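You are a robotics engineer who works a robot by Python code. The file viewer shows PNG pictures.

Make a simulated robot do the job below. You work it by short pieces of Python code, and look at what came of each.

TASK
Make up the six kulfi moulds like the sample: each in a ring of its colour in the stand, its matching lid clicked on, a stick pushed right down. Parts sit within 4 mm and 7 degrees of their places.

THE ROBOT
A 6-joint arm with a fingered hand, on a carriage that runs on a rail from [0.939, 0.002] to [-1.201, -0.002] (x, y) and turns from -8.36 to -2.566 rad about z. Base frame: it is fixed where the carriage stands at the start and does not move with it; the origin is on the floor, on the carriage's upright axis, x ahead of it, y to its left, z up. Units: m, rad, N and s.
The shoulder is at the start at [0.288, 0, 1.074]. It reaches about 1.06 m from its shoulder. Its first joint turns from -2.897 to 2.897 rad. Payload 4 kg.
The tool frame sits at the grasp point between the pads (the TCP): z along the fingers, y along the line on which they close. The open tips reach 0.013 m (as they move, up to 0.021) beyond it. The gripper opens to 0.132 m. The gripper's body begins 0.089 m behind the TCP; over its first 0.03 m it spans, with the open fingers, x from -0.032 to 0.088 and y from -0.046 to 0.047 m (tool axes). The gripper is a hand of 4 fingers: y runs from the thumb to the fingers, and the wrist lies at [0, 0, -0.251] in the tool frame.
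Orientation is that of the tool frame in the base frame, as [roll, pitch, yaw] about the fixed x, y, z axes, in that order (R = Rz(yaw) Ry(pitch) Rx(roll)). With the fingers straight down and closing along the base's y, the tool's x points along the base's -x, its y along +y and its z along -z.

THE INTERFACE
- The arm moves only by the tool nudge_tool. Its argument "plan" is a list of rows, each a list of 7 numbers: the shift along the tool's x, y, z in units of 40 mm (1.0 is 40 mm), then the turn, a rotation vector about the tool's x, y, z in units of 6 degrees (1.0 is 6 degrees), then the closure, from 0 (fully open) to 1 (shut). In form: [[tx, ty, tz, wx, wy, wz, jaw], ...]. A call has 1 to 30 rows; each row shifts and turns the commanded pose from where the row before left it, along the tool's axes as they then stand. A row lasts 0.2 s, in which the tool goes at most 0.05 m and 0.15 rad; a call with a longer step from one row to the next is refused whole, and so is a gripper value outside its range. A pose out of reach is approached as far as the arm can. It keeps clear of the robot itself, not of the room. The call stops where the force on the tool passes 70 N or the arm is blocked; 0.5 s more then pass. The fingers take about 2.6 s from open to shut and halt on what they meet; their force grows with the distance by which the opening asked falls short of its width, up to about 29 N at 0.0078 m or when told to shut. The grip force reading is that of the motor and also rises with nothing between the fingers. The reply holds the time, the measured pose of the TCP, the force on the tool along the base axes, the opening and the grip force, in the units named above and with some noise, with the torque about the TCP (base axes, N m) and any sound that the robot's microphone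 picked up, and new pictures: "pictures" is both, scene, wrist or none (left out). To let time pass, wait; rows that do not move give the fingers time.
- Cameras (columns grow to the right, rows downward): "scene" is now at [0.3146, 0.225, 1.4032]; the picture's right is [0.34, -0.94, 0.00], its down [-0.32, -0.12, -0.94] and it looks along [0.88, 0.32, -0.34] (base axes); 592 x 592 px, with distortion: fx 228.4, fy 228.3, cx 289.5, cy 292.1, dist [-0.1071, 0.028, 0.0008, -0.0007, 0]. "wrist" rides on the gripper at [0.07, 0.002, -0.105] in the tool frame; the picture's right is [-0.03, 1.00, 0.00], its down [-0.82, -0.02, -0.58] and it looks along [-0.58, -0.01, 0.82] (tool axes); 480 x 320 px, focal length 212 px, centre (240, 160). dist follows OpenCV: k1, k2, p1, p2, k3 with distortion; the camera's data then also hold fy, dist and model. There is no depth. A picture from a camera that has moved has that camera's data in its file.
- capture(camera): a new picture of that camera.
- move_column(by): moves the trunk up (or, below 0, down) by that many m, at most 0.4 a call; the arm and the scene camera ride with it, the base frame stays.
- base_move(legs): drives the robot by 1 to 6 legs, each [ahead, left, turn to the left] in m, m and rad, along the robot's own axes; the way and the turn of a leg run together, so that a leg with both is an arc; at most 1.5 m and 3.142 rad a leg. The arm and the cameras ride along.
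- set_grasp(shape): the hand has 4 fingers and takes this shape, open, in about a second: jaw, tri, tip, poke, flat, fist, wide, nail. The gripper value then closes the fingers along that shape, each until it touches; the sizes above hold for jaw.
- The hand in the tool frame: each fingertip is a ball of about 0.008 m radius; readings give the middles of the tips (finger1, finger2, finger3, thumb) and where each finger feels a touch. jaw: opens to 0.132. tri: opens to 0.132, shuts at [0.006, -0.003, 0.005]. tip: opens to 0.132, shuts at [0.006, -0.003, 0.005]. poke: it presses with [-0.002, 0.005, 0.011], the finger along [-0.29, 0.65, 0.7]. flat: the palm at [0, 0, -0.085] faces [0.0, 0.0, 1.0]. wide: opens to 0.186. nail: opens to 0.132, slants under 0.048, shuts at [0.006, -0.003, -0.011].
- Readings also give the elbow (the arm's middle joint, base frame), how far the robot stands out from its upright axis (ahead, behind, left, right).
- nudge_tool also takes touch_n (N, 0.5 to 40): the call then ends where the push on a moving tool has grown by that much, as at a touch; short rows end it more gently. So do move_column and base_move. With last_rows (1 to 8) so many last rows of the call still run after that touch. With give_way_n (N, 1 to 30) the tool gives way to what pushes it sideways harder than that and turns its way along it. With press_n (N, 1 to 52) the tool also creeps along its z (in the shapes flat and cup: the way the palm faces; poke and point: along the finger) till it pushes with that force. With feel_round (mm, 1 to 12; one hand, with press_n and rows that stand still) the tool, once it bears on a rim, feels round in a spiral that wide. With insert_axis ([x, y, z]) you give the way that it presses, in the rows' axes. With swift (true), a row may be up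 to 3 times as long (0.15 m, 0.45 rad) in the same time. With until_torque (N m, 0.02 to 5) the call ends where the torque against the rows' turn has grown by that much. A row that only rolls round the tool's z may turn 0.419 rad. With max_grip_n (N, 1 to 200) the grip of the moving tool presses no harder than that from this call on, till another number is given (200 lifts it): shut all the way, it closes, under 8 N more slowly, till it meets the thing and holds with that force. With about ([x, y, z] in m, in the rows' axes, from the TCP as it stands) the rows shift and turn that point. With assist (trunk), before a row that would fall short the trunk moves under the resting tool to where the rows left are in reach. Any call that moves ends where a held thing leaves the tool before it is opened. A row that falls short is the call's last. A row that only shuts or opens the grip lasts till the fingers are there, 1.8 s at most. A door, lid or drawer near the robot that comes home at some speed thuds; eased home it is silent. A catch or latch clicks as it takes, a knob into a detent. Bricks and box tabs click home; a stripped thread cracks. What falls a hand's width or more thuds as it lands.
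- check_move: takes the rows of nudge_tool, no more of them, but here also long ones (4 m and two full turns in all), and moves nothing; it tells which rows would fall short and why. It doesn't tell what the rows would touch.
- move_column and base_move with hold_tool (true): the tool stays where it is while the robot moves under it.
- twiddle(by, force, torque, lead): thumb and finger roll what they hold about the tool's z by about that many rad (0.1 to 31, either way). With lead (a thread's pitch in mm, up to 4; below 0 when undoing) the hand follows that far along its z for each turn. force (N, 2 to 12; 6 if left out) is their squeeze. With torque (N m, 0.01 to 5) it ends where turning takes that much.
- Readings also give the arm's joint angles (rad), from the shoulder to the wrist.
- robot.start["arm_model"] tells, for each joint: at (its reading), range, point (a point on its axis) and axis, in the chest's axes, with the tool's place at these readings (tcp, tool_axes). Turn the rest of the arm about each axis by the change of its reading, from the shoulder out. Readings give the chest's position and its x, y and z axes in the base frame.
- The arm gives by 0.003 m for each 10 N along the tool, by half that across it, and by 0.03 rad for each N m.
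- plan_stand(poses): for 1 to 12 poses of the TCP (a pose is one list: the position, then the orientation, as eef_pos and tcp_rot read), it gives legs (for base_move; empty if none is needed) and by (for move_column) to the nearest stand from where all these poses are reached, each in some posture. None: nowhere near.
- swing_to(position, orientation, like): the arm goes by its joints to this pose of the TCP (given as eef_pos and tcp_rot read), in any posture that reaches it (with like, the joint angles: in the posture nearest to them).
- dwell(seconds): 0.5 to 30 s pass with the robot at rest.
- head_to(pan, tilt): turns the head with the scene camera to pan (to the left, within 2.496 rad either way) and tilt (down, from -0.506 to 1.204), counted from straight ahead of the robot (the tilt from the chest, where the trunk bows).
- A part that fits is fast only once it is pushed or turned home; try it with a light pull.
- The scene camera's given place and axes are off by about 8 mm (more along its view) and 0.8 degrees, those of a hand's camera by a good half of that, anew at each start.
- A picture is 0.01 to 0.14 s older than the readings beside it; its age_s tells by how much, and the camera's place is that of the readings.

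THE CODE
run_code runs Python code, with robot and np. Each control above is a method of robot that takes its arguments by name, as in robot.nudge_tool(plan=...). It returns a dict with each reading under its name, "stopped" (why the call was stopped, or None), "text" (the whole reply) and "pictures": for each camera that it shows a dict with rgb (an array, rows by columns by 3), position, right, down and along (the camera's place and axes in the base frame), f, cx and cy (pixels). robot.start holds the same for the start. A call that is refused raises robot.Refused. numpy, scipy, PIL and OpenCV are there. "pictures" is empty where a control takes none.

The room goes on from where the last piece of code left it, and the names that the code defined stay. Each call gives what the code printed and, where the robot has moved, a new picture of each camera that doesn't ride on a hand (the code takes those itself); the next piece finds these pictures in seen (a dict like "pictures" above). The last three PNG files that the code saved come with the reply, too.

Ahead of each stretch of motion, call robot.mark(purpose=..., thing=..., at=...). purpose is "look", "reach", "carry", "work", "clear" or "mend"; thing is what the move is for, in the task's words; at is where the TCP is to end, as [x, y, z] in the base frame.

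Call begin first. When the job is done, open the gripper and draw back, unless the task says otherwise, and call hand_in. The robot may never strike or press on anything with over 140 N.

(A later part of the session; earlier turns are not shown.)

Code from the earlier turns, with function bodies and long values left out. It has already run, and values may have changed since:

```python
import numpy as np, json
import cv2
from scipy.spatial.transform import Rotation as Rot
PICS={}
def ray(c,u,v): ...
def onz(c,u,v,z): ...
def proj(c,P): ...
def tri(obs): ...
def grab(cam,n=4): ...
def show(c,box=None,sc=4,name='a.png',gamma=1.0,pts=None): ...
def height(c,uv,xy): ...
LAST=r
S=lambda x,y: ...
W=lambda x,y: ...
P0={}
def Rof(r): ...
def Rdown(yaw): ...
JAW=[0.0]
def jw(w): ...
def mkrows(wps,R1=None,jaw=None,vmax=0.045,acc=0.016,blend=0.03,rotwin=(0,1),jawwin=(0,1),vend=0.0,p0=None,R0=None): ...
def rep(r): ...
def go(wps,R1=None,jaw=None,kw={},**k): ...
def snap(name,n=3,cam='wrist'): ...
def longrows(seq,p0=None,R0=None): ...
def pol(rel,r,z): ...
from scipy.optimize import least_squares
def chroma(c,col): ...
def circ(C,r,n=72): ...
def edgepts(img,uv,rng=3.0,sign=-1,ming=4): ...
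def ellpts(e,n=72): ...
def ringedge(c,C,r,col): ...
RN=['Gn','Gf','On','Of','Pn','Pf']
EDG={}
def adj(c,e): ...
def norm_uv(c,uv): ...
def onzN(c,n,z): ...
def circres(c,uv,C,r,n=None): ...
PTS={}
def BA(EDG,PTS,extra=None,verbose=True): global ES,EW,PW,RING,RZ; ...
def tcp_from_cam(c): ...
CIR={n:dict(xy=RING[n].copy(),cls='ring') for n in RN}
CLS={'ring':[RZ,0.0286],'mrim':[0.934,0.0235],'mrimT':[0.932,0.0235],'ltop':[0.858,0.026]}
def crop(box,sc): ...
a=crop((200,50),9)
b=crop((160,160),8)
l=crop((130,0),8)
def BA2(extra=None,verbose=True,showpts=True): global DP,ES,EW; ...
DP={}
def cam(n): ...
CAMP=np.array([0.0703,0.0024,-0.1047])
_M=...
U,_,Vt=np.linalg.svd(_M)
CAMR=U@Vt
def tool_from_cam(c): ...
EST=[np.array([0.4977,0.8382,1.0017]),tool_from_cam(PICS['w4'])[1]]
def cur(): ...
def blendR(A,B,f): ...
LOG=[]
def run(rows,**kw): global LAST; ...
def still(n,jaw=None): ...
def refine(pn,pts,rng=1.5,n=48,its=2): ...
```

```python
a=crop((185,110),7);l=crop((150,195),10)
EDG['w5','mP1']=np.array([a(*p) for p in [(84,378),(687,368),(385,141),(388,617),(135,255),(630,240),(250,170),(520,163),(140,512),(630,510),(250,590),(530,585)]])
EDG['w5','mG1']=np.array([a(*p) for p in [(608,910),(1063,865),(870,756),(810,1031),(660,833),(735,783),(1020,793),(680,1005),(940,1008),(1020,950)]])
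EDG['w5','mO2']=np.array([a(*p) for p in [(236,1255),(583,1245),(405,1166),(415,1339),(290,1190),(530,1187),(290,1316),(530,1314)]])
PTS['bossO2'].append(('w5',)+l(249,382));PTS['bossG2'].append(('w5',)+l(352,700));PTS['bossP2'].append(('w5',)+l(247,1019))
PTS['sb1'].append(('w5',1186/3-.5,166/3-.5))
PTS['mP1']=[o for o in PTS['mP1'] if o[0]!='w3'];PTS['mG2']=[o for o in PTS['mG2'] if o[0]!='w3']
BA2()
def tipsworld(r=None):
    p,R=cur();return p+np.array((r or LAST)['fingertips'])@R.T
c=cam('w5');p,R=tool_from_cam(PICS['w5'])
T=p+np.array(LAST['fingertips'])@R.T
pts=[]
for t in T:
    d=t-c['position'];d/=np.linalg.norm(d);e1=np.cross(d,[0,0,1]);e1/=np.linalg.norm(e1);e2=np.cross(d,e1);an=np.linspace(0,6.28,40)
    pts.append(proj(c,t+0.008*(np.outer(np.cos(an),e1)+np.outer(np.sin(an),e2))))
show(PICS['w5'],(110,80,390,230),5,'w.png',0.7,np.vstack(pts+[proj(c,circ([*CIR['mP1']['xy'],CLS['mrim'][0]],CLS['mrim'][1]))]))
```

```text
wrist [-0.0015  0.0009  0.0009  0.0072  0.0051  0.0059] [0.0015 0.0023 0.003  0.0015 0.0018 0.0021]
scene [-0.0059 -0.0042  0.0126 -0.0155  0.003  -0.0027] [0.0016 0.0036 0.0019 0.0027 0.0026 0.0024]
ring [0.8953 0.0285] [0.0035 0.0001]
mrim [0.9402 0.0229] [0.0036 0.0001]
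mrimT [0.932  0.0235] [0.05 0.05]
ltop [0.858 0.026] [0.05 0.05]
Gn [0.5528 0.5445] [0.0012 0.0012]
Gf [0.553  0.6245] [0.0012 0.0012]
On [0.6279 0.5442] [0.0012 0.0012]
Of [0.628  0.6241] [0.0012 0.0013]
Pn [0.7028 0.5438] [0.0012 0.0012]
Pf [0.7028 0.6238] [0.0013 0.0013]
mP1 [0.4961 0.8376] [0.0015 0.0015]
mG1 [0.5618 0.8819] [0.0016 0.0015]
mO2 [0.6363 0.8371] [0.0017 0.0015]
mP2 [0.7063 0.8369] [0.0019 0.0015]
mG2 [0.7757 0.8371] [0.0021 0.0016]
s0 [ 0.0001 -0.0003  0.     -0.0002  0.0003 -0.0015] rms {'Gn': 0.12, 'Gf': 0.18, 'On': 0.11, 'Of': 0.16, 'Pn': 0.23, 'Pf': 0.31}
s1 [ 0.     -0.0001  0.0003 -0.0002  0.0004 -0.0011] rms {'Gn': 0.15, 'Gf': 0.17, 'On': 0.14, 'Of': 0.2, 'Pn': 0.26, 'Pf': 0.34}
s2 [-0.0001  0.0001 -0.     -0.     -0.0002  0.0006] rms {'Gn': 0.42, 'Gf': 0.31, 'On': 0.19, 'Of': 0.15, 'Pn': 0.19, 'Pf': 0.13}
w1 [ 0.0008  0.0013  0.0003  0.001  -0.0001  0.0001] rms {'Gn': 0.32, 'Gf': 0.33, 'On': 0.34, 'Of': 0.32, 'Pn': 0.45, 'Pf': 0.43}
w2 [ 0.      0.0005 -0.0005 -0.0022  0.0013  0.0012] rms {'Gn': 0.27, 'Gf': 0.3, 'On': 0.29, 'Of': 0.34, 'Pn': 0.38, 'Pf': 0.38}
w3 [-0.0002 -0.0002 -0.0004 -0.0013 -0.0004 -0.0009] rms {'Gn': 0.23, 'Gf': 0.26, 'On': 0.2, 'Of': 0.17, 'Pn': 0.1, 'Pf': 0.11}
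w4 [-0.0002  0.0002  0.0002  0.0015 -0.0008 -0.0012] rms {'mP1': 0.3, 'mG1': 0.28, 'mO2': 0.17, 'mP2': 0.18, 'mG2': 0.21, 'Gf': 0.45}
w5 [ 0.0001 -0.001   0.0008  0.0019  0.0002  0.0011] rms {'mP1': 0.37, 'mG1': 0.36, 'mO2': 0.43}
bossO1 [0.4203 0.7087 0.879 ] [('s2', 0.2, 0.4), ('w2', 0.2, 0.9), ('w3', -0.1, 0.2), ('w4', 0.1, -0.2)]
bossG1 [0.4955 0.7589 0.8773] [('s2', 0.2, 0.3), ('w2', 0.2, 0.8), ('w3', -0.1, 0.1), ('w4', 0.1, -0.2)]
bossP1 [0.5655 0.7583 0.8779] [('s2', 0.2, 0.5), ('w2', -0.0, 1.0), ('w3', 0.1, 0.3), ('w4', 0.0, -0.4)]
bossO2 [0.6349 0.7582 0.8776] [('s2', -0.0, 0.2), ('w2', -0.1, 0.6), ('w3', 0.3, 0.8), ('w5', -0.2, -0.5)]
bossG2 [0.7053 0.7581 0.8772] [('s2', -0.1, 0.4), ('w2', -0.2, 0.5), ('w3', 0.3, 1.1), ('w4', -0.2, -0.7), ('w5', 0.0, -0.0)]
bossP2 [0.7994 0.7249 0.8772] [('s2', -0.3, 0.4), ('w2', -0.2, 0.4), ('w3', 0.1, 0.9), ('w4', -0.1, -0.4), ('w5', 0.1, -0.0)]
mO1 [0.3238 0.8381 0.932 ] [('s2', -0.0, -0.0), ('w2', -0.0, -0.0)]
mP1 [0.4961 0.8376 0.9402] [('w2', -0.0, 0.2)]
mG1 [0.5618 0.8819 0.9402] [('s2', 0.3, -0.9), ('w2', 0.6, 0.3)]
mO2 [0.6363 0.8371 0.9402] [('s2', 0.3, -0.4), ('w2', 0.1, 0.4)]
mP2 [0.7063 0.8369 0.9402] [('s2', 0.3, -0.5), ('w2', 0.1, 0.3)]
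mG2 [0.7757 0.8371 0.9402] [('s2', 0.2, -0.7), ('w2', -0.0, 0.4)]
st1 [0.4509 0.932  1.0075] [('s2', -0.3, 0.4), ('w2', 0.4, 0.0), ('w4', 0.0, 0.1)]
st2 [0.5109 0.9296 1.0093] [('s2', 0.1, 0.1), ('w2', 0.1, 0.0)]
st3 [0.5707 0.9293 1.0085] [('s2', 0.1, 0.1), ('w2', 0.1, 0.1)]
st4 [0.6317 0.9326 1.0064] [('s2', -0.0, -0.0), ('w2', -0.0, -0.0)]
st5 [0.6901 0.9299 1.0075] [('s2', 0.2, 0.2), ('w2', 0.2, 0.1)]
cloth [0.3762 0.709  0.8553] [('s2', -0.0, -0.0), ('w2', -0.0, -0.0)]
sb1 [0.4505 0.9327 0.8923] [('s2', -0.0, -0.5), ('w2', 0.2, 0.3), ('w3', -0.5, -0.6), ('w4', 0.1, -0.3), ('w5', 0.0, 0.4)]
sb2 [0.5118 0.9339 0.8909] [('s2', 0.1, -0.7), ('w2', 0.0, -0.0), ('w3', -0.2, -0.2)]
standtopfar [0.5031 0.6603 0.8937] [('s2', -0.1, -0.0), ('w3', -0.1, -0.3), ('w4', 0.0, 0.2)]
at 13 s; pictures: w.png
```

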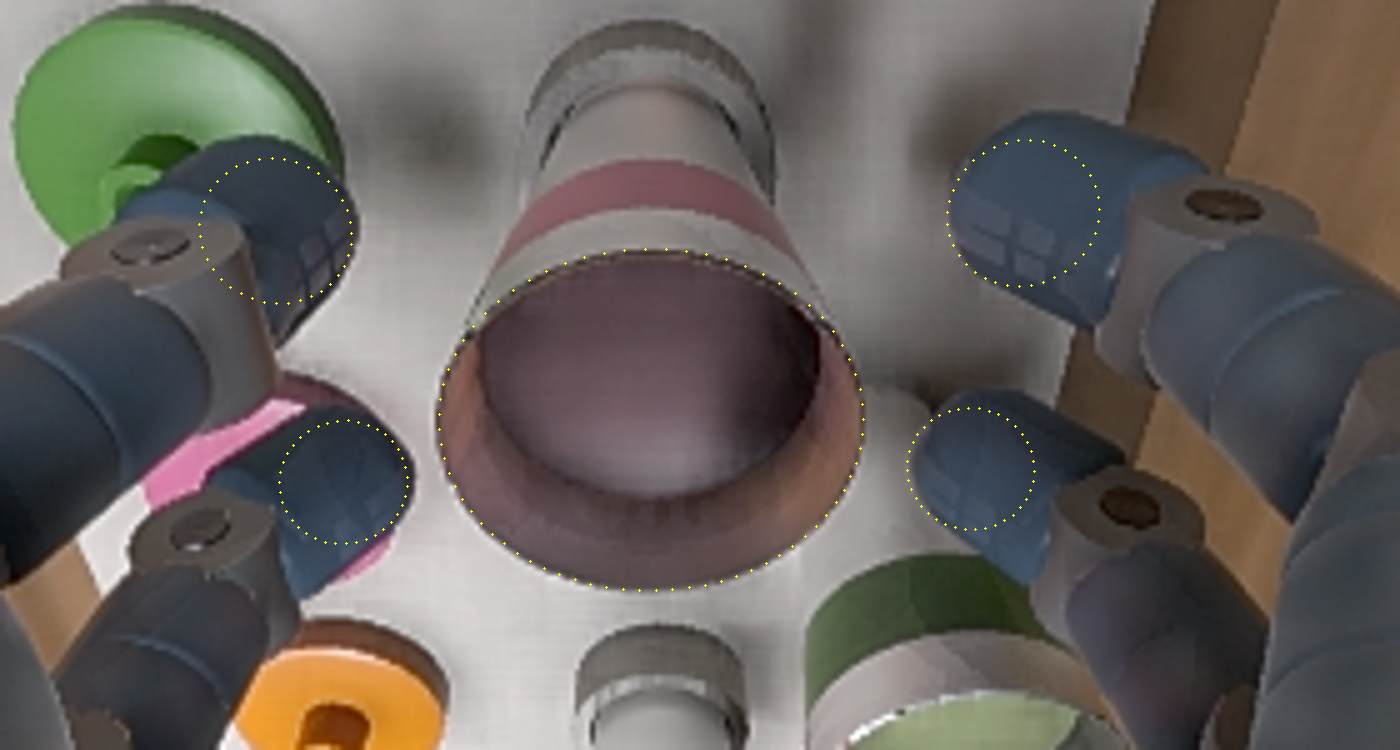

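```python
run(still(1,1.0),max_grip_n=12)
print(LAST['text'])
snap('w6'); show(PICS['w6'],(110,60,390,230),5,'w.png',0.7)
```

```text
clock: 14.8 | eef_pos: [0.4962, 0.8385, 0.9292] | tcp_rot: [-3.141, 0.003, -3.139] | force: [-1.1, -0.2, 0.4] | mean force: [-0.11, -0.16, -0.03] | moment: [0.02, 0.0, 0.05] | width: 0.0203 | grip_force: 8.4 | fingertips: [[0.0179, 0.0205, 0.0049], [-0.0181, 0.0209, 0.0053], [-0.0175, -0.0179, 0.0058], [0.0198, -0.0165, 0.0051]] | touch: [[0.0137, 0.0154, 0.0042], [-0.0146, 0.0166, 0.0042], [-0.0135, -0.0127, 0.0045], [0.014, -0.0129, 0.0055]] | joints allow a turn about the tool's z of: [2.793, -3.142]  
   cam-cmd [ 0.6 -0.5  0.3] eef-cmd [0.3 0.  0.1] rot [-0.     -0.0013  0.0017] est [0.4961 0.8384 0.9292]
clock: 14.8
eef_pos: [0.4962, 0.8385, 0.9292]
tcp_rot: [-3.141, 0.003, -3.139]
force: [-1.1, -0.2, 0.4]
mean force: [-0.11, -0.16, -0.03]
moment: [0.02, 0.0, 0.05]
width: 0.0203
grip_force: 8.4
shape: jaw
fingertips: [[0.0179, 0.0205, 0.0049], [-0.0181, 0.0209, 0.0053], [-0.0175, -0.0179, 0.0058], [0.0198, -0.0165, 0.0051]]
touch: [[0.0137, 0.0154, 0.0042], [-0.0146, 0.0166, 0.0042], [-0.0135, -0.0127, 0.0045], [0.014, -0.0129, 0.0055]]
joint angles: [-0.892, 0.703, 0.0, 1.501, -0.003, 0.937, 0.166]
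elbow: [0.5485, 0.5155, 1.3727]
joints allow a turn about the tool's z of: [2.793, -3.142]
trunk travel left (down, up): [-0.39, 0.239]
robot x, y, heading: [0.4089, 0.0006, 0.847]
stands out: [0.748, 1.32, 1.463, 0.655]
chest position: [0.6007, 0.2167, 1.074]
chest axes: [[0.6629, 0.7487, 0.0], [-0.7487, 0.6629, 0.0], [0.0, 0.0, 1.0]]
head pan, tilt: [0.435, 0.403]
at 15 s; pictures: scene, w.png
```

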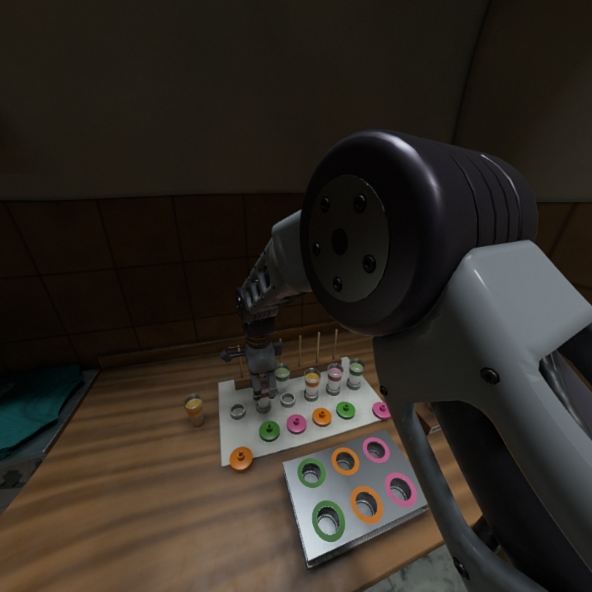

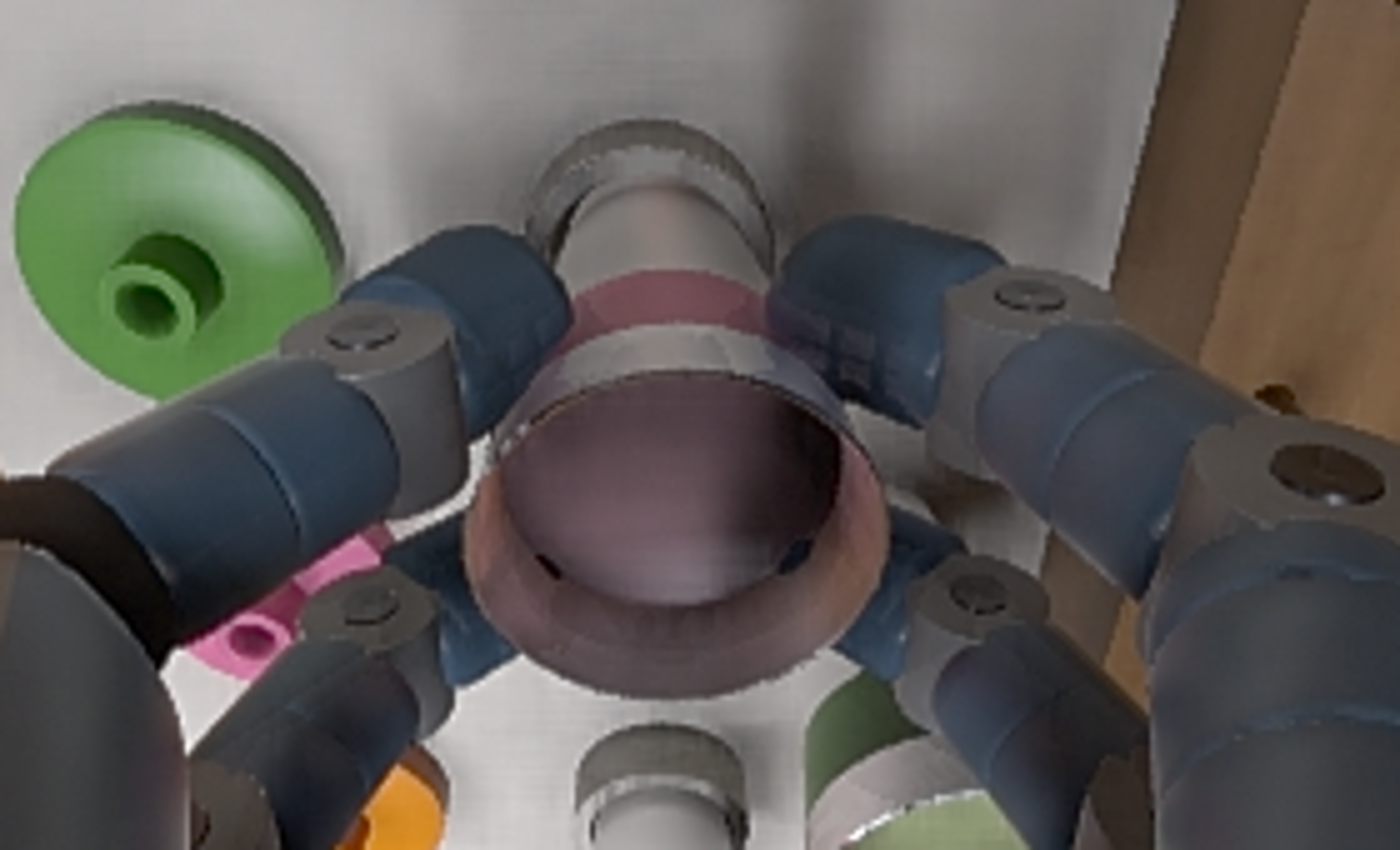

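```python
def camtool():
    c=dict(position=CAMP,right=CAMR[:,0],down=CAMR[:,1],along=CAMR[:,2],f=PICS['w5']['f'],cx=240.,cy=160.);return adj(c,EW)
def onx(u,v,x):
    o,d=ray(camtool(),u,v);return o+d*(x-o[0])/d[0]
print('open',[onx(u/3-.5,v/3-.5,0.028) for u,v in [(1190,368),(1263,492),(258,394)]])
print('.066',[onx(u/3-.5,v/3-.5,0.028) for u,v in [(1065,363),(1238,485),(420,387),(1120,375),(1335,515)]])
k=crop((110,60),5);print('.020',[onx(*k(u,v),0.028) for u,v in [(1028,295),(1328,472),(362,333)]])
robot.mark(purpose='carry',thing='first pink mould',at=[*CIR['Pn']['xy'],0.933])
p,_=cur()
go([[p[0],p[1],1.0],[*(CIR['Pn']['xy']+[0,0]),1.0],[*(CIR['Pn']['xy']+[-0.0,-0.0015]),0.985]][:2]if False else [[p[0],p[1],1.0],[*(CIR['Pn']['xy']+[0,-0.0015]),0.99]],Rdown(np.pi),vmax=0.04,acc=0.011,blend=0.04)
snap('w7'); show(PICS['w7'],None,3,'w.png',0.8)
snap('s7',4,'scene'); show(PICS['s7'],(280,380,480,570),5,'a.png',0.75)
```

```text
open [array([ 0.028 ,  0.0682, -0.02  ]), array([ 0.028 ,  0.0576, -0.0502]), array([ 0.028 , -0.0678, -0.02  ])]
.066 [array([ 0.028 ,  0.0515, -0.0171]), array([ 0.028 ,  0.0559, -0.0488]), array([ 0.028 , -0.0442, -0.0192]), array([ 0.028 ,  0.0573, -0.0216]), array([ 0.028 ,  0.0619, -0.0543])]
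.020 [array([ 0.028 ,  0.0349, -0.0138]), array([ 0.028 ,  0.0464, -0.0441]), array([ 0.028 , -0.0256, -0.0179])]
clock: 18.3 | eef_pos: [0.703, 0.5427, 0.9907] | tcp_rot: [3.14, 0.001, -3.139] | force: [0.1, 0.2, -1.9] | moment: [0.0, 0.0, -0.03] | width: 0.0198 | grip_force: 12.1 | fingertips: [[0.0185, 0.0177, 0.0048], [-0.0188, 0.0194, 0.0046], [-0.0178, -0.0172, 0.0044], [0.0186, -0.0145, 0.0046]] | touch: [[0.0145, 0.0145, 0.0038], [-0.0147, 0.0152, 0.0038], [-0.0151, -0.0134, 0.0036], [0.0145, -0.0128, 0.0039]] | joints allow a turn about the tool's z of: [3.316, -2.618]  
   cam-cmd [ 0.7 -0.7 -0.4] eef-cmd [0.2 0.4 0.7] rot [ 0.0023 -0.0011  0.0033] est [0.703  0.5423 0.9901]
at 18 s; pictures: scene, w.png, a.png
```

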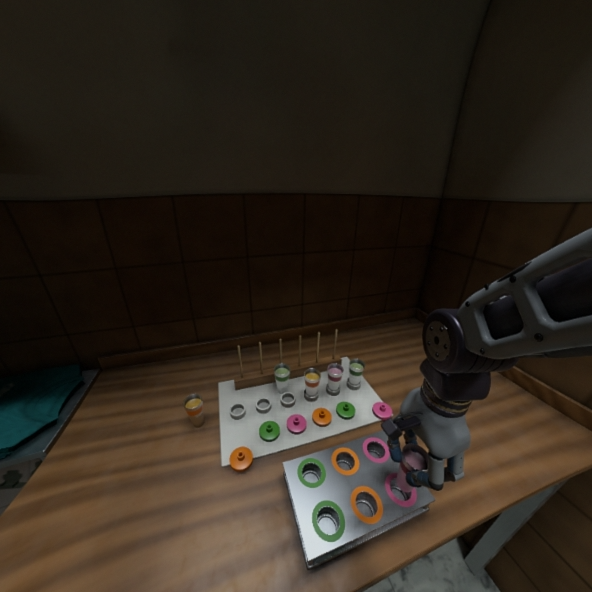

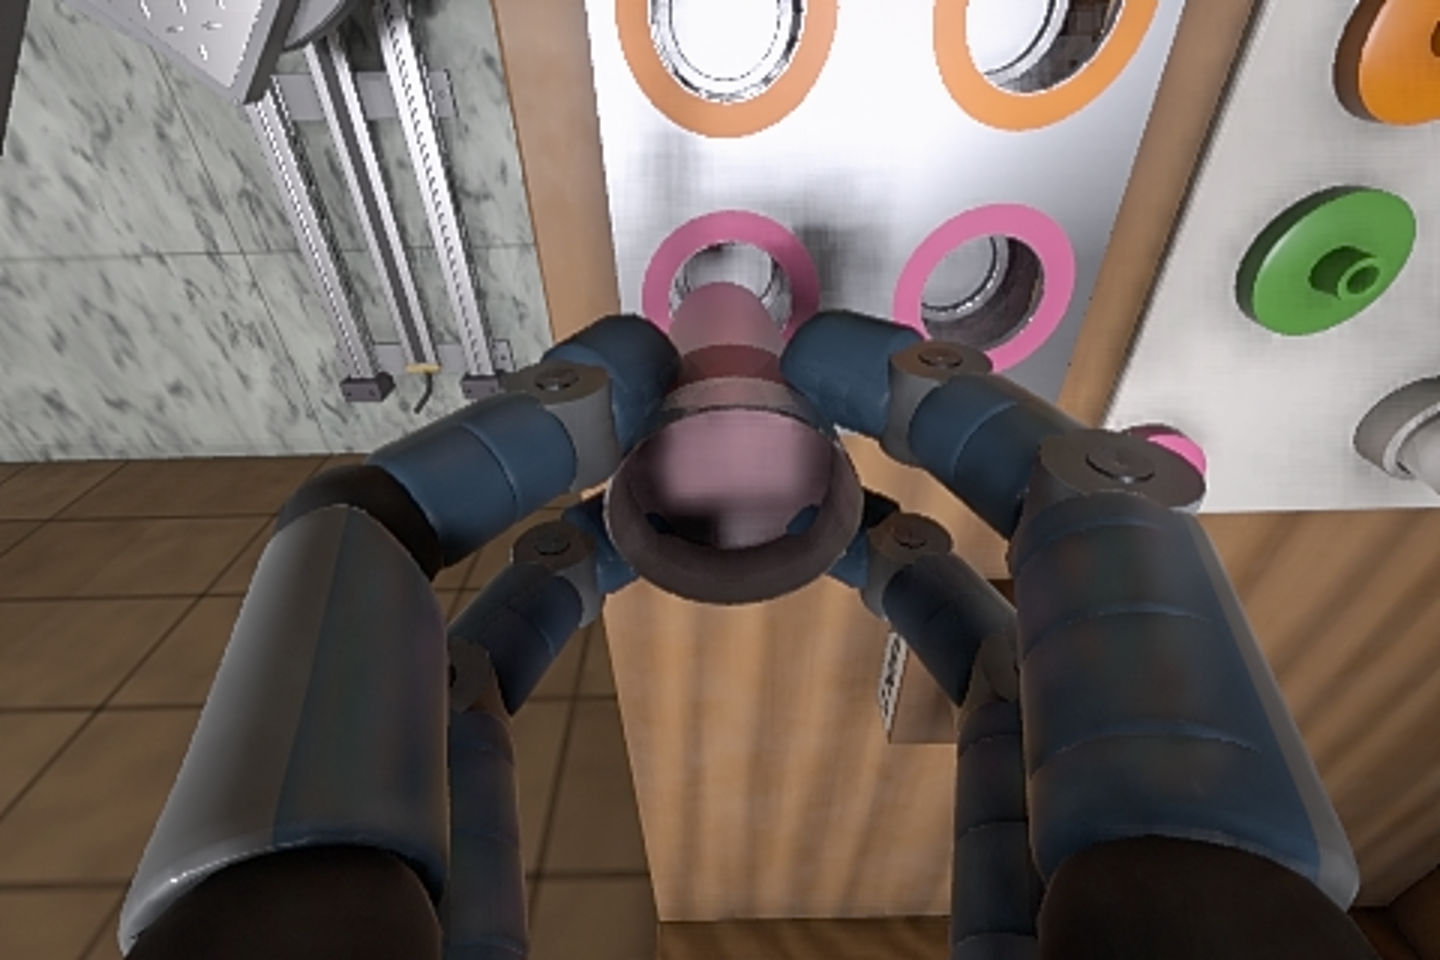

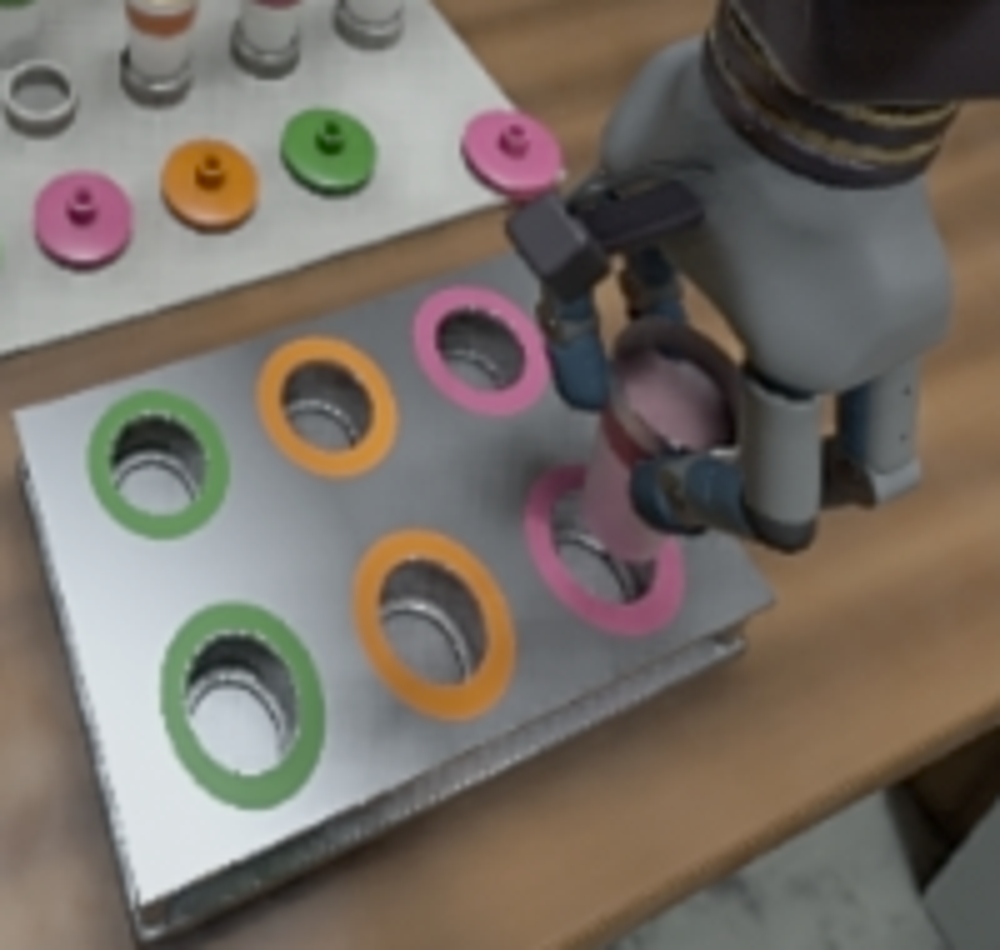

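```python
def ringedge2(pn,n,r=None,rng=4,mask=None):
    c=cam(pn);img=chroma(c,n[0]);C=[*CIR[n]['xy'],CLS['ring'][0]];r=r or CLS['ring'][1]
    e=edgepts(img,proj(c,circ(C,r)),rng,ming=12)
    if mask is not None:e=e[mask(e)]
    return fitxy(c,e,C,r)
def fitxy(c,e,C,r,thr=0.7):
    s=least_squares(lambda x:circres(c,e,[x[0],x[1],C[2]],r),np.array(C[:2]),x_scale=1e-3,loss='cauchy',f_scale=0.5)
    k=np.abs(s.fun)<thr
    return s.x,e[k]
EE=[]
for n in ['Pn','Pf','On','Of']:
    xy,e=ringedge2('w7',n,mask=(lambda e:e[:,1]<104) if n=='Pn' else None);print(n,xy,xy-CIR[n]['xy'],len(e));EE.append(e);EDG['w7',n]=e
show(PICS['w7'],(190,60,370,210),8,'w.png',0.8,np.vstack(EE))
```

```text
Pn [0.7047 0.5452] [0.0019 0.0014] 38
Pf [0.7047 0.6252] [0.0019 0.0014] 53
On [0.6287 0.5453] [0.0008 0.0011] 34
Of [0.6289 0.6255] [0.0009 0.0014] 34
at 18 s; pictures: w.png
```

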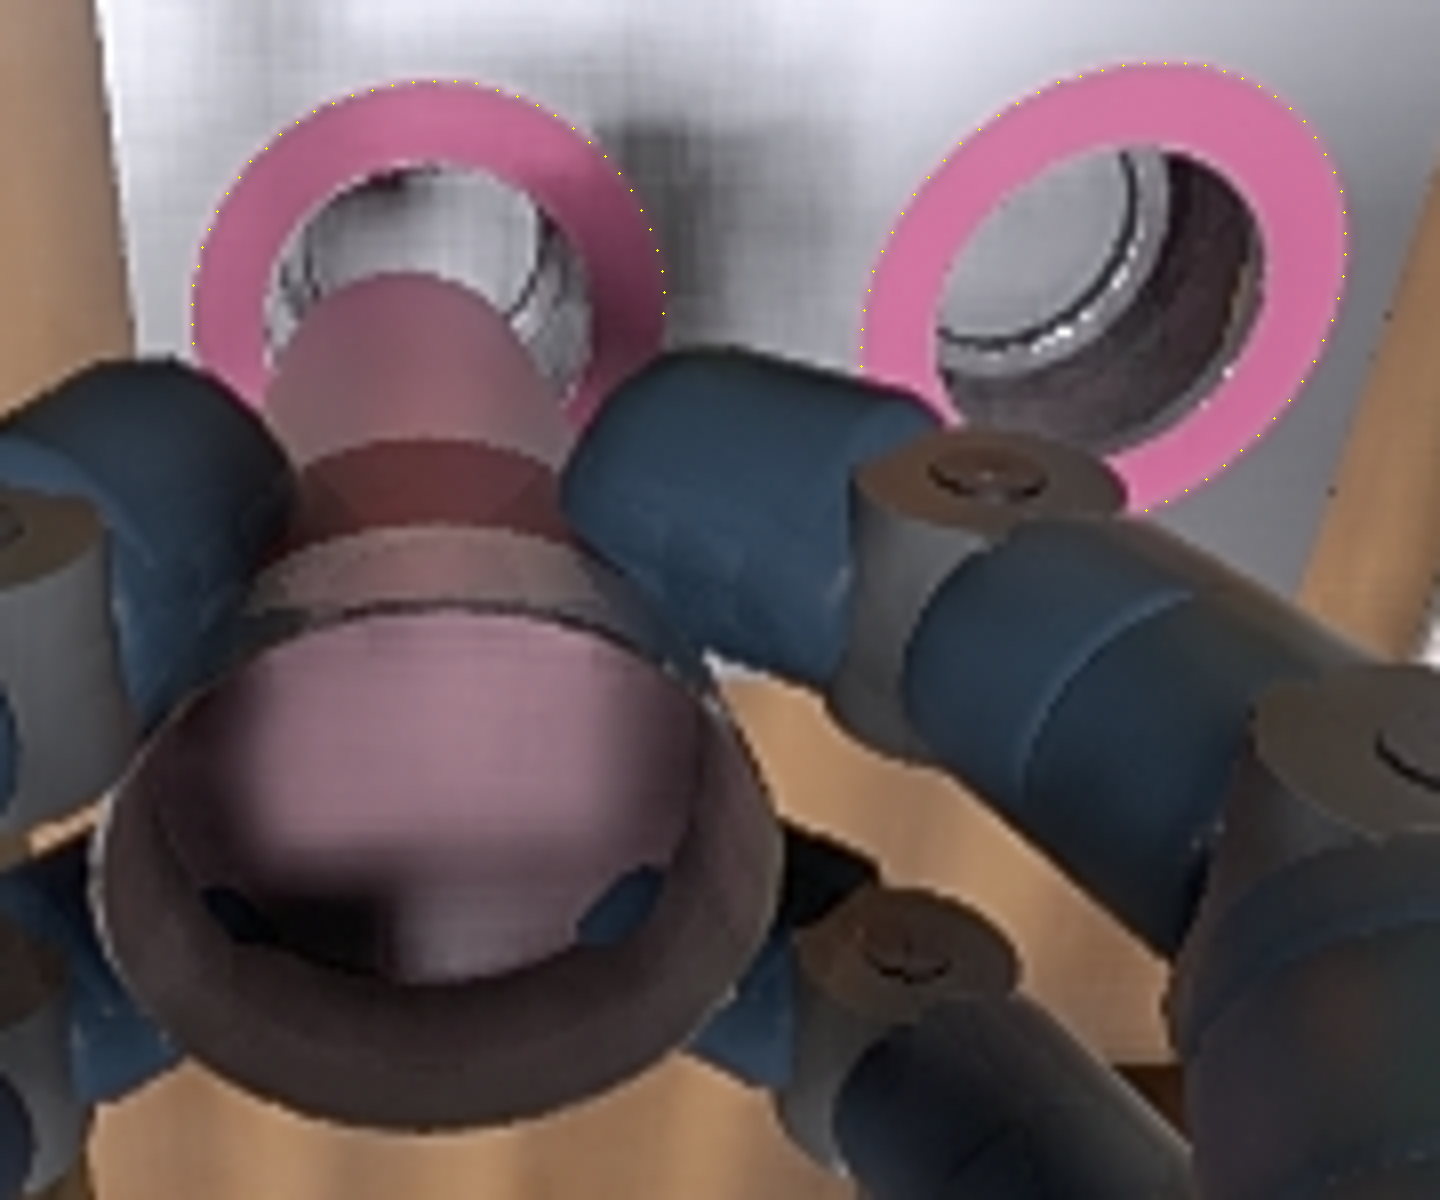

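```python
PTS['bossG2'].append(('w7',1362/3-.5,276/3-.5))
BA2(showpts=False)
a=crop((190,60),8)
rim=np.array([a(*p) for p in [(97,880),(787,860),(445,598),(435,1134),(200,680),(690,668),(180,1050),(690,1040),(300,1112),(570,1110),(320,614),(570,612)]])
foot=np.array([a(*p) for p in [(408,272),(360,279),(320,303),(460,281),(500,310)]])
def fit3(c,e,C,r):
    s=least_squares(lambda x:circres(c,e,x,r),np.array(C),x_scale=1e-3,loss='soft_l1',f_scale=0.5);return s.x,np.sqrt(np.mean(s.fun**2))
c=cam('w7');Cr,rm=fit3(c,rim,[0.703,0.544,1.0],0.0229);print('rim',Cr,rm,'tcp',cur()[0])
c5=cam('w4');a4=crop((200,50),9)
f4=np.array([a4(*p) for p in [(690,667),(640,676),(595,710),(740,680),(770,712)]])
s=least_squares(lambda x:circres(c5,f4,[*CIR['mG1']['xy'],0.8553],x[0]),[0.014]);print('foot r',s.x,s.fun);RF=s.x[0]
s=least_squares(lambda x:circres(c,foot,[x[0],x[1],Cr[2]-0.085],RF),Cr[:2],x_scale=1e-3);print('foot',s.x,s.fun,'ring',CIR['Pn']['xy'])
```

```text
wrist [-0.0021  0.0001  0.0002  0.0061  0.0066  0.0038] [0.0013 0.0022 0.0029 0.0014 0.0015 0.0017]
scene [-0.0068 -0.0039  0.0118 -0.014   0.0021 -0.0056] [0.0015 0.0035 0.0019 0.0025 0.0023 0.0021]
ring [0.8956 0.0284] [0.0035 0.0001]
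mrim [0.9409 0.0229] [0.0035 0.0001]
mrimT [0.932  0.0235] [0.05 0.05]
ltop [0.858 0.026] [0.05 0.05]
Gn [0.5526 0.5444] [0.0011 0.0012]
Gf [0.5526 0.6245] [0.0012 0.0012]
On [0.6276 0.5443] [0.0012 0.0012]
Of [0.6275 0.6244] [0.0012 0.0012]
Pn [0.7031 0.5443] [0.0012 0.0012]
Pf [0.7029 0.6243] [0.0012 0.0013]
mP1 [0.495  0.8375] [0.0014 0.0014]
mG1 [0.5605 0.8818] [0.0015 0.0014]
mO2 [0.6351 0.8373] [0.0016 0.0014]
mP2 [0.7052 0.8373] [0.0017 0.0014]
mG2 [0.7746 0.8377] [0.0019 0.0015]
s0 [ 0.0002 -0.0004  0.      0.0003  0.0007 -0.0013] rms {'Gn': 0.12, 'Gf': 0.2, 'On': 0.15, 'Of': 0.19, 'Pn': 0.29, 'Pf': 0.36}
s1 [ 0.0001 -0.0002  0.0003  0.0001  0.0009 -0.001 ] rms {'Gn': 0.16, 'Gf': 0.18, 'On': 0.19, 'Of': 0.23, 'Pn': 0.31, 'Pf': 0.38}
s2 [-0.0001  0.0001 -0.     -0.0002 -0.0004  0.0005] rms {'Gn': 0.35, 'Gf': 0.25, 'On': 0.15, 'Of': 0.12, 'Pn': 0.12, 'Pf': 0.13}
w1 [ 0.0006  0.0015  0.0006  0.0009 -0.0009  0.0004] rms {'Gn': 0.35, 'Gf': 0.34, 'On': 0.37, 'Of': 0.34, 'Pn': 0.48, 'Pf': 0.46}
w2 [-0.      0.0005 -0.0004 -0.0021  0.0009  0.0012] rms {'Gn': 0.3, 'Gf': 0.33, 'On': 0.32, 'Of': 0.37, 'Pn': 0.41, 'Pf': 0.41}
w3 [-0.0001 -0.0001 -0.0003 -0.0018  0.     -0.0008] rms {'Gn': 0.17, 'Gf': 0.2, 'On': 0.18, 'Of': 0.15, 'Pn': 0.13, 'Pf': 0.14}
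w4 [-0.      0.0002  0.0001  0.0013 -0.0004 -0.001 ] rms {'mP1': 0.29, 'mG1': 0.27, 'mO2': 0.18, 'mP2': 0.17, 'mG2': 0.23, 'Gf': 0.42}
w5 [ 0.0004 -0.0008  0.0006  0.0018  0.0003  0.0009] rms {'mP1': 0.36, 'mG1': 0.37, 'mO2': 0.46}
w7 [-0.0004 -0.0002 -0.0002  0.0004 -0.0005 -0.0001] rms {'Pn': 0.16, 'Pf': 0.19, 'On': 0.27, 'Of': 0.22}
rim [0.7037 0.5428 1.0039] 0.44190023502452375 tcp [0.703  0.5423 0.9901]
foot r [0.0137] [-0.4945 -0.6817 -0.4806  0.3477  1.1527]
foot [0.702  0.5413] [-0.1566  0.0327  0.0402  0.1089 -0.006 ] ring [0.7031 0.5443]
at 18 s; pictures: none, as the robot has not moved
```

```python
def align(axis_bottom,axis_top,target_xy,frac=(1,1)):
    """tool pose that makes the held axis upright over target_xy"""
    p,R=cur();d=np.array(axis_top)-axis_bottom;d[0]*=frac[0];d[1]*=frac[1];d/=np.linalg.norm(d)
    Q=Rot.from_rotvec(np.cross(d,[0,0,1])).as_matrix()
    mid=p+Q@((np.array(axis_top)+axis_bottom)/2-p)
    return p[:2]+np.array(target_xy)-mid[:2],Q@R
xy,R1=align(np.r_[s.x,Cr[2]-0.085],Cr,CIR['Pn']['xy'],(0.6,1));print(xy)
rows=mkrows([[*xy,0.972],[*xy,0.924]],R1,vmax=0.006,acc=0.006,rotwin=(0,0.25),blend=0.005)
r=run(rows,touch_n=3)
snap('w8'); show(PICS['w8'],None,3,'w.png',0.8)
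```

```text
[0.7029 0.544 ]
clock: 21.7 | eef_pos: [0.7011, 0.5444, 0.9312] | tcp_rot: [3.128, 0.006, -3.139] | force: [-0.7, -0.2, 0.1] | moment: [0.02, 0.0, 0.02] | width: 0.0192 | grip_force: 12.6 | fingertips: [[0.0185, 0.0177, 0.0048], [-0.0188, 0.0194, 0.0046], [-0.0178, -0.0172, 0.0044], [0.0186, -0.0145, 0.0046]] | touch: [[0.0147, 0.0134, 0.0041], [-0.0153, 0.0155, 0.0043], [-0.0151, -0.0129, 0.0034], [0.0145, -0.0118, 0.0034]] | joints allow a turn about the tool's z of: [3.316, -2.618] | stopped in row 13: the force on the tool changed by as much as was asked; the commanded pose now lies on the row's line, as far along as the tool got | STOPPED: stopped in row 13: the force on the tool changed by as much as was asked; the commanded pose now lies on the row's line, as far along as the tool got
   cam-cmd [-0.3 -0.3  6.4] eef-cmd [-1.8  0.4  7.2] rot [-0.0027  0.0051  0.0023] est [0.7019 0.544  0.9308]
at 22 s; pictures: scene, w.png
```

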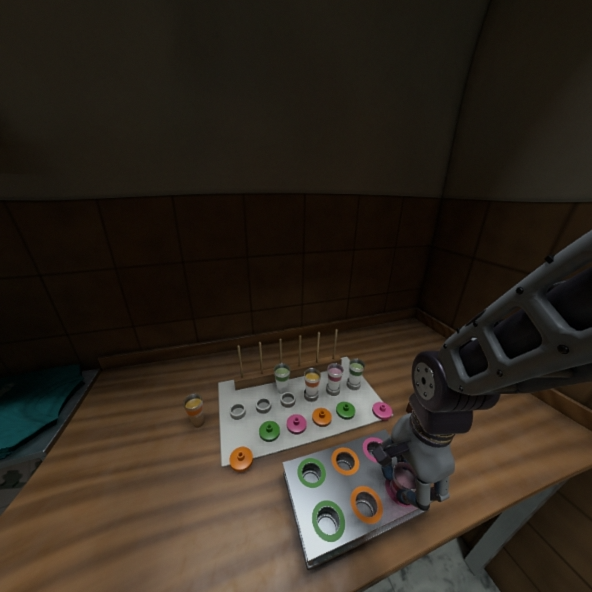

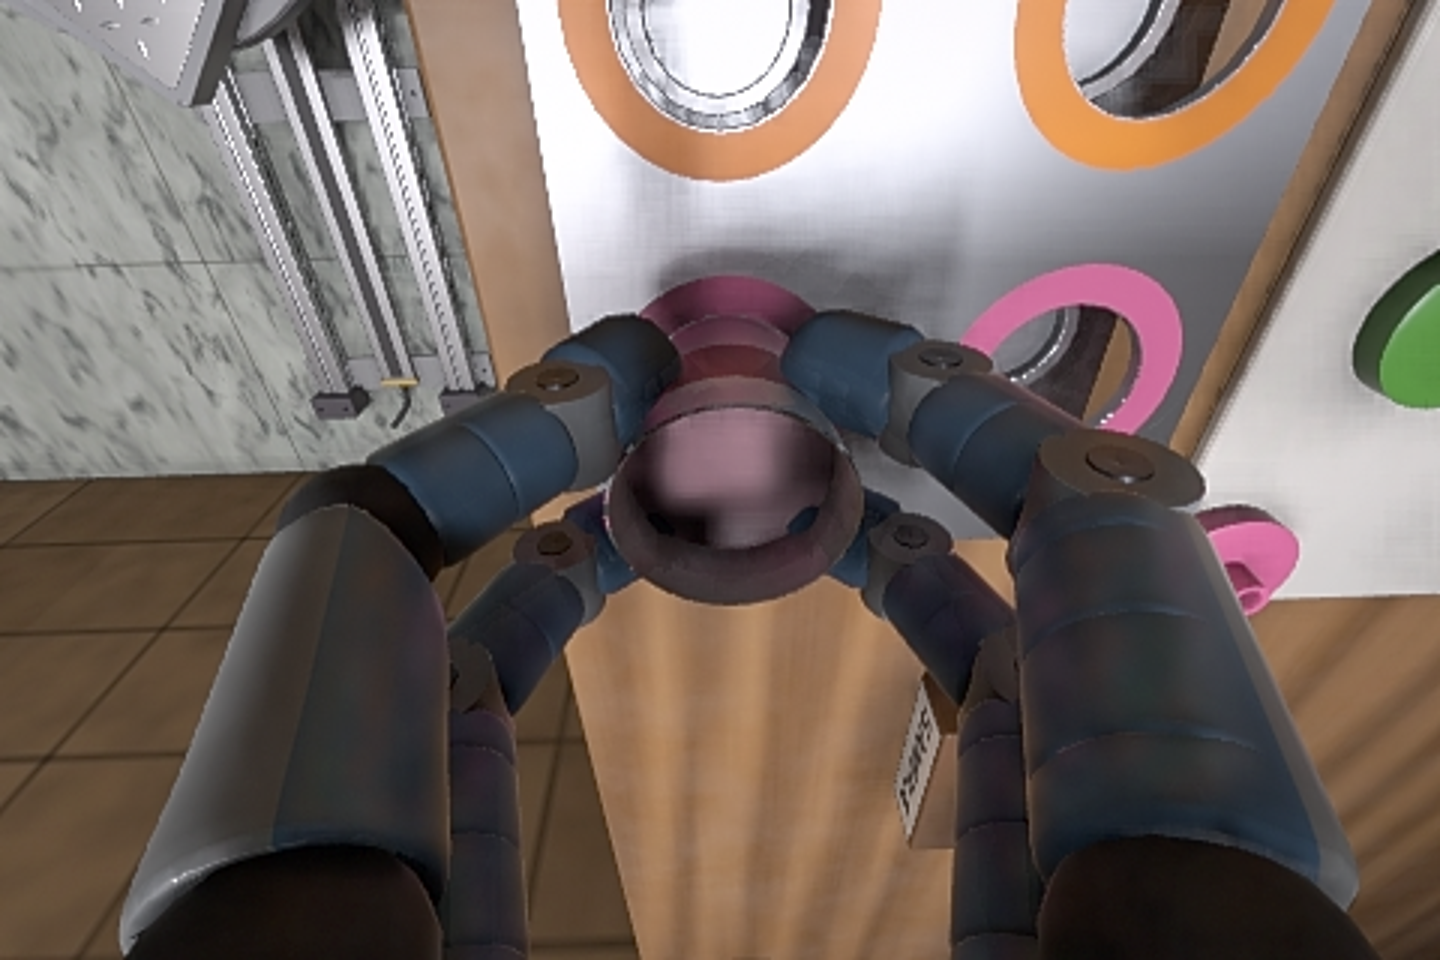

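```python
WOPEN=0.06
def release_and_reach(thing,xy,z,yaw=np.pi,zc=0.985,wrel=0.055,wnext=WOPEN,prev='mould'):
    p,R=cur()
    robot.mark(purpose='clear',thing=prev,at=[p[0],p[1],zc])
    run(still(1,jw(wrel)))
    robot.mark(purpose='reach',thing=thing,at=[*xy,z])
    p,R=cur()
    return go([[p[0],p[1],zc],[*xy,zc],[*xy,z]],Rdown(yaw),jw(wnext),blend=0.025,vmax=0.045,acc=0.013,rotwin=(0.15,0.8),jawwin=(0.15,0.5))
release_and_reach('orange mould',CIR['mO2']['xy']+[0,-0.001],0.929,prev='first pink mould')
snap('w9'); show(PICS['w9'],None,3,'w.png',0.8,proj(cam('w9'),circ([*CIR['mO2']['xy'],CLS['mrim'][0]],CLS['mrim'][1])))
snap('s9',4,'scene'); show(PICS['s9'],(280,380,480,570),5,'a.png',0.75,proj(cam('s9'),circ([*CIR['Pn']['xy'],0.9445],0.0229)))
```

```text
clock: 23.2 | eef_pos: [0.7011, 0.5444, 0.9313] | tcp_rot: [3.128, 0.006, -3.139] | force: [0.4, 0.3, -0.5] | mean force: [0.04, 0.21, 0.37] | moment: [0.02, 0.03, -0.03] | width: 0.0557 | grip_force: 0.0 | fingertips: [[0.0186, 0.036, 0.0051], [-0.0183, 0.0363, 0.0055], [-0.0179, -0.0357, 0.0048], [0.0182, -0.0351, 0.0053]] | joints allow a turn about the tool's z of: [3.316, -2.618]  
   cam-cmd [ 0.7 -0.4 -0.3] eef-cmd [-0.8  0.4  0.5] rot [-0.      0.0001 -0.    ] est [0.7018 0.544  0.9308]
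clock: 26.3 | eef_pos: [0.6372, 0.8374, 0.9301] | tcp_rot: [3.139, 0.004, 3.138] | force: [-0.2, -0.3, -0.7] | moment: [0.0, 0.02, 0.02] | width: 0.0593 | grip_force: 0.0 | fingertips: [[0.0181, 0.0368, 0.0052], [-0.0184, 0.037, 0.0048], [-0.0174, -0.0367, 0.0052], [0.0174, -0.0373, 0.0053]] | joints allow a turn about the tool's z of: [2.967, -2.967]  
   cam-cmd [ 1.5  1.7 -1.2] eef-cmd [2.1 1.1 1.1] rot [ 0.0035 -0.0027 -0.0046] est [0.6359 0.8369 0.929 ]
at 26 s; pictures: scene, w.png, a.png
```

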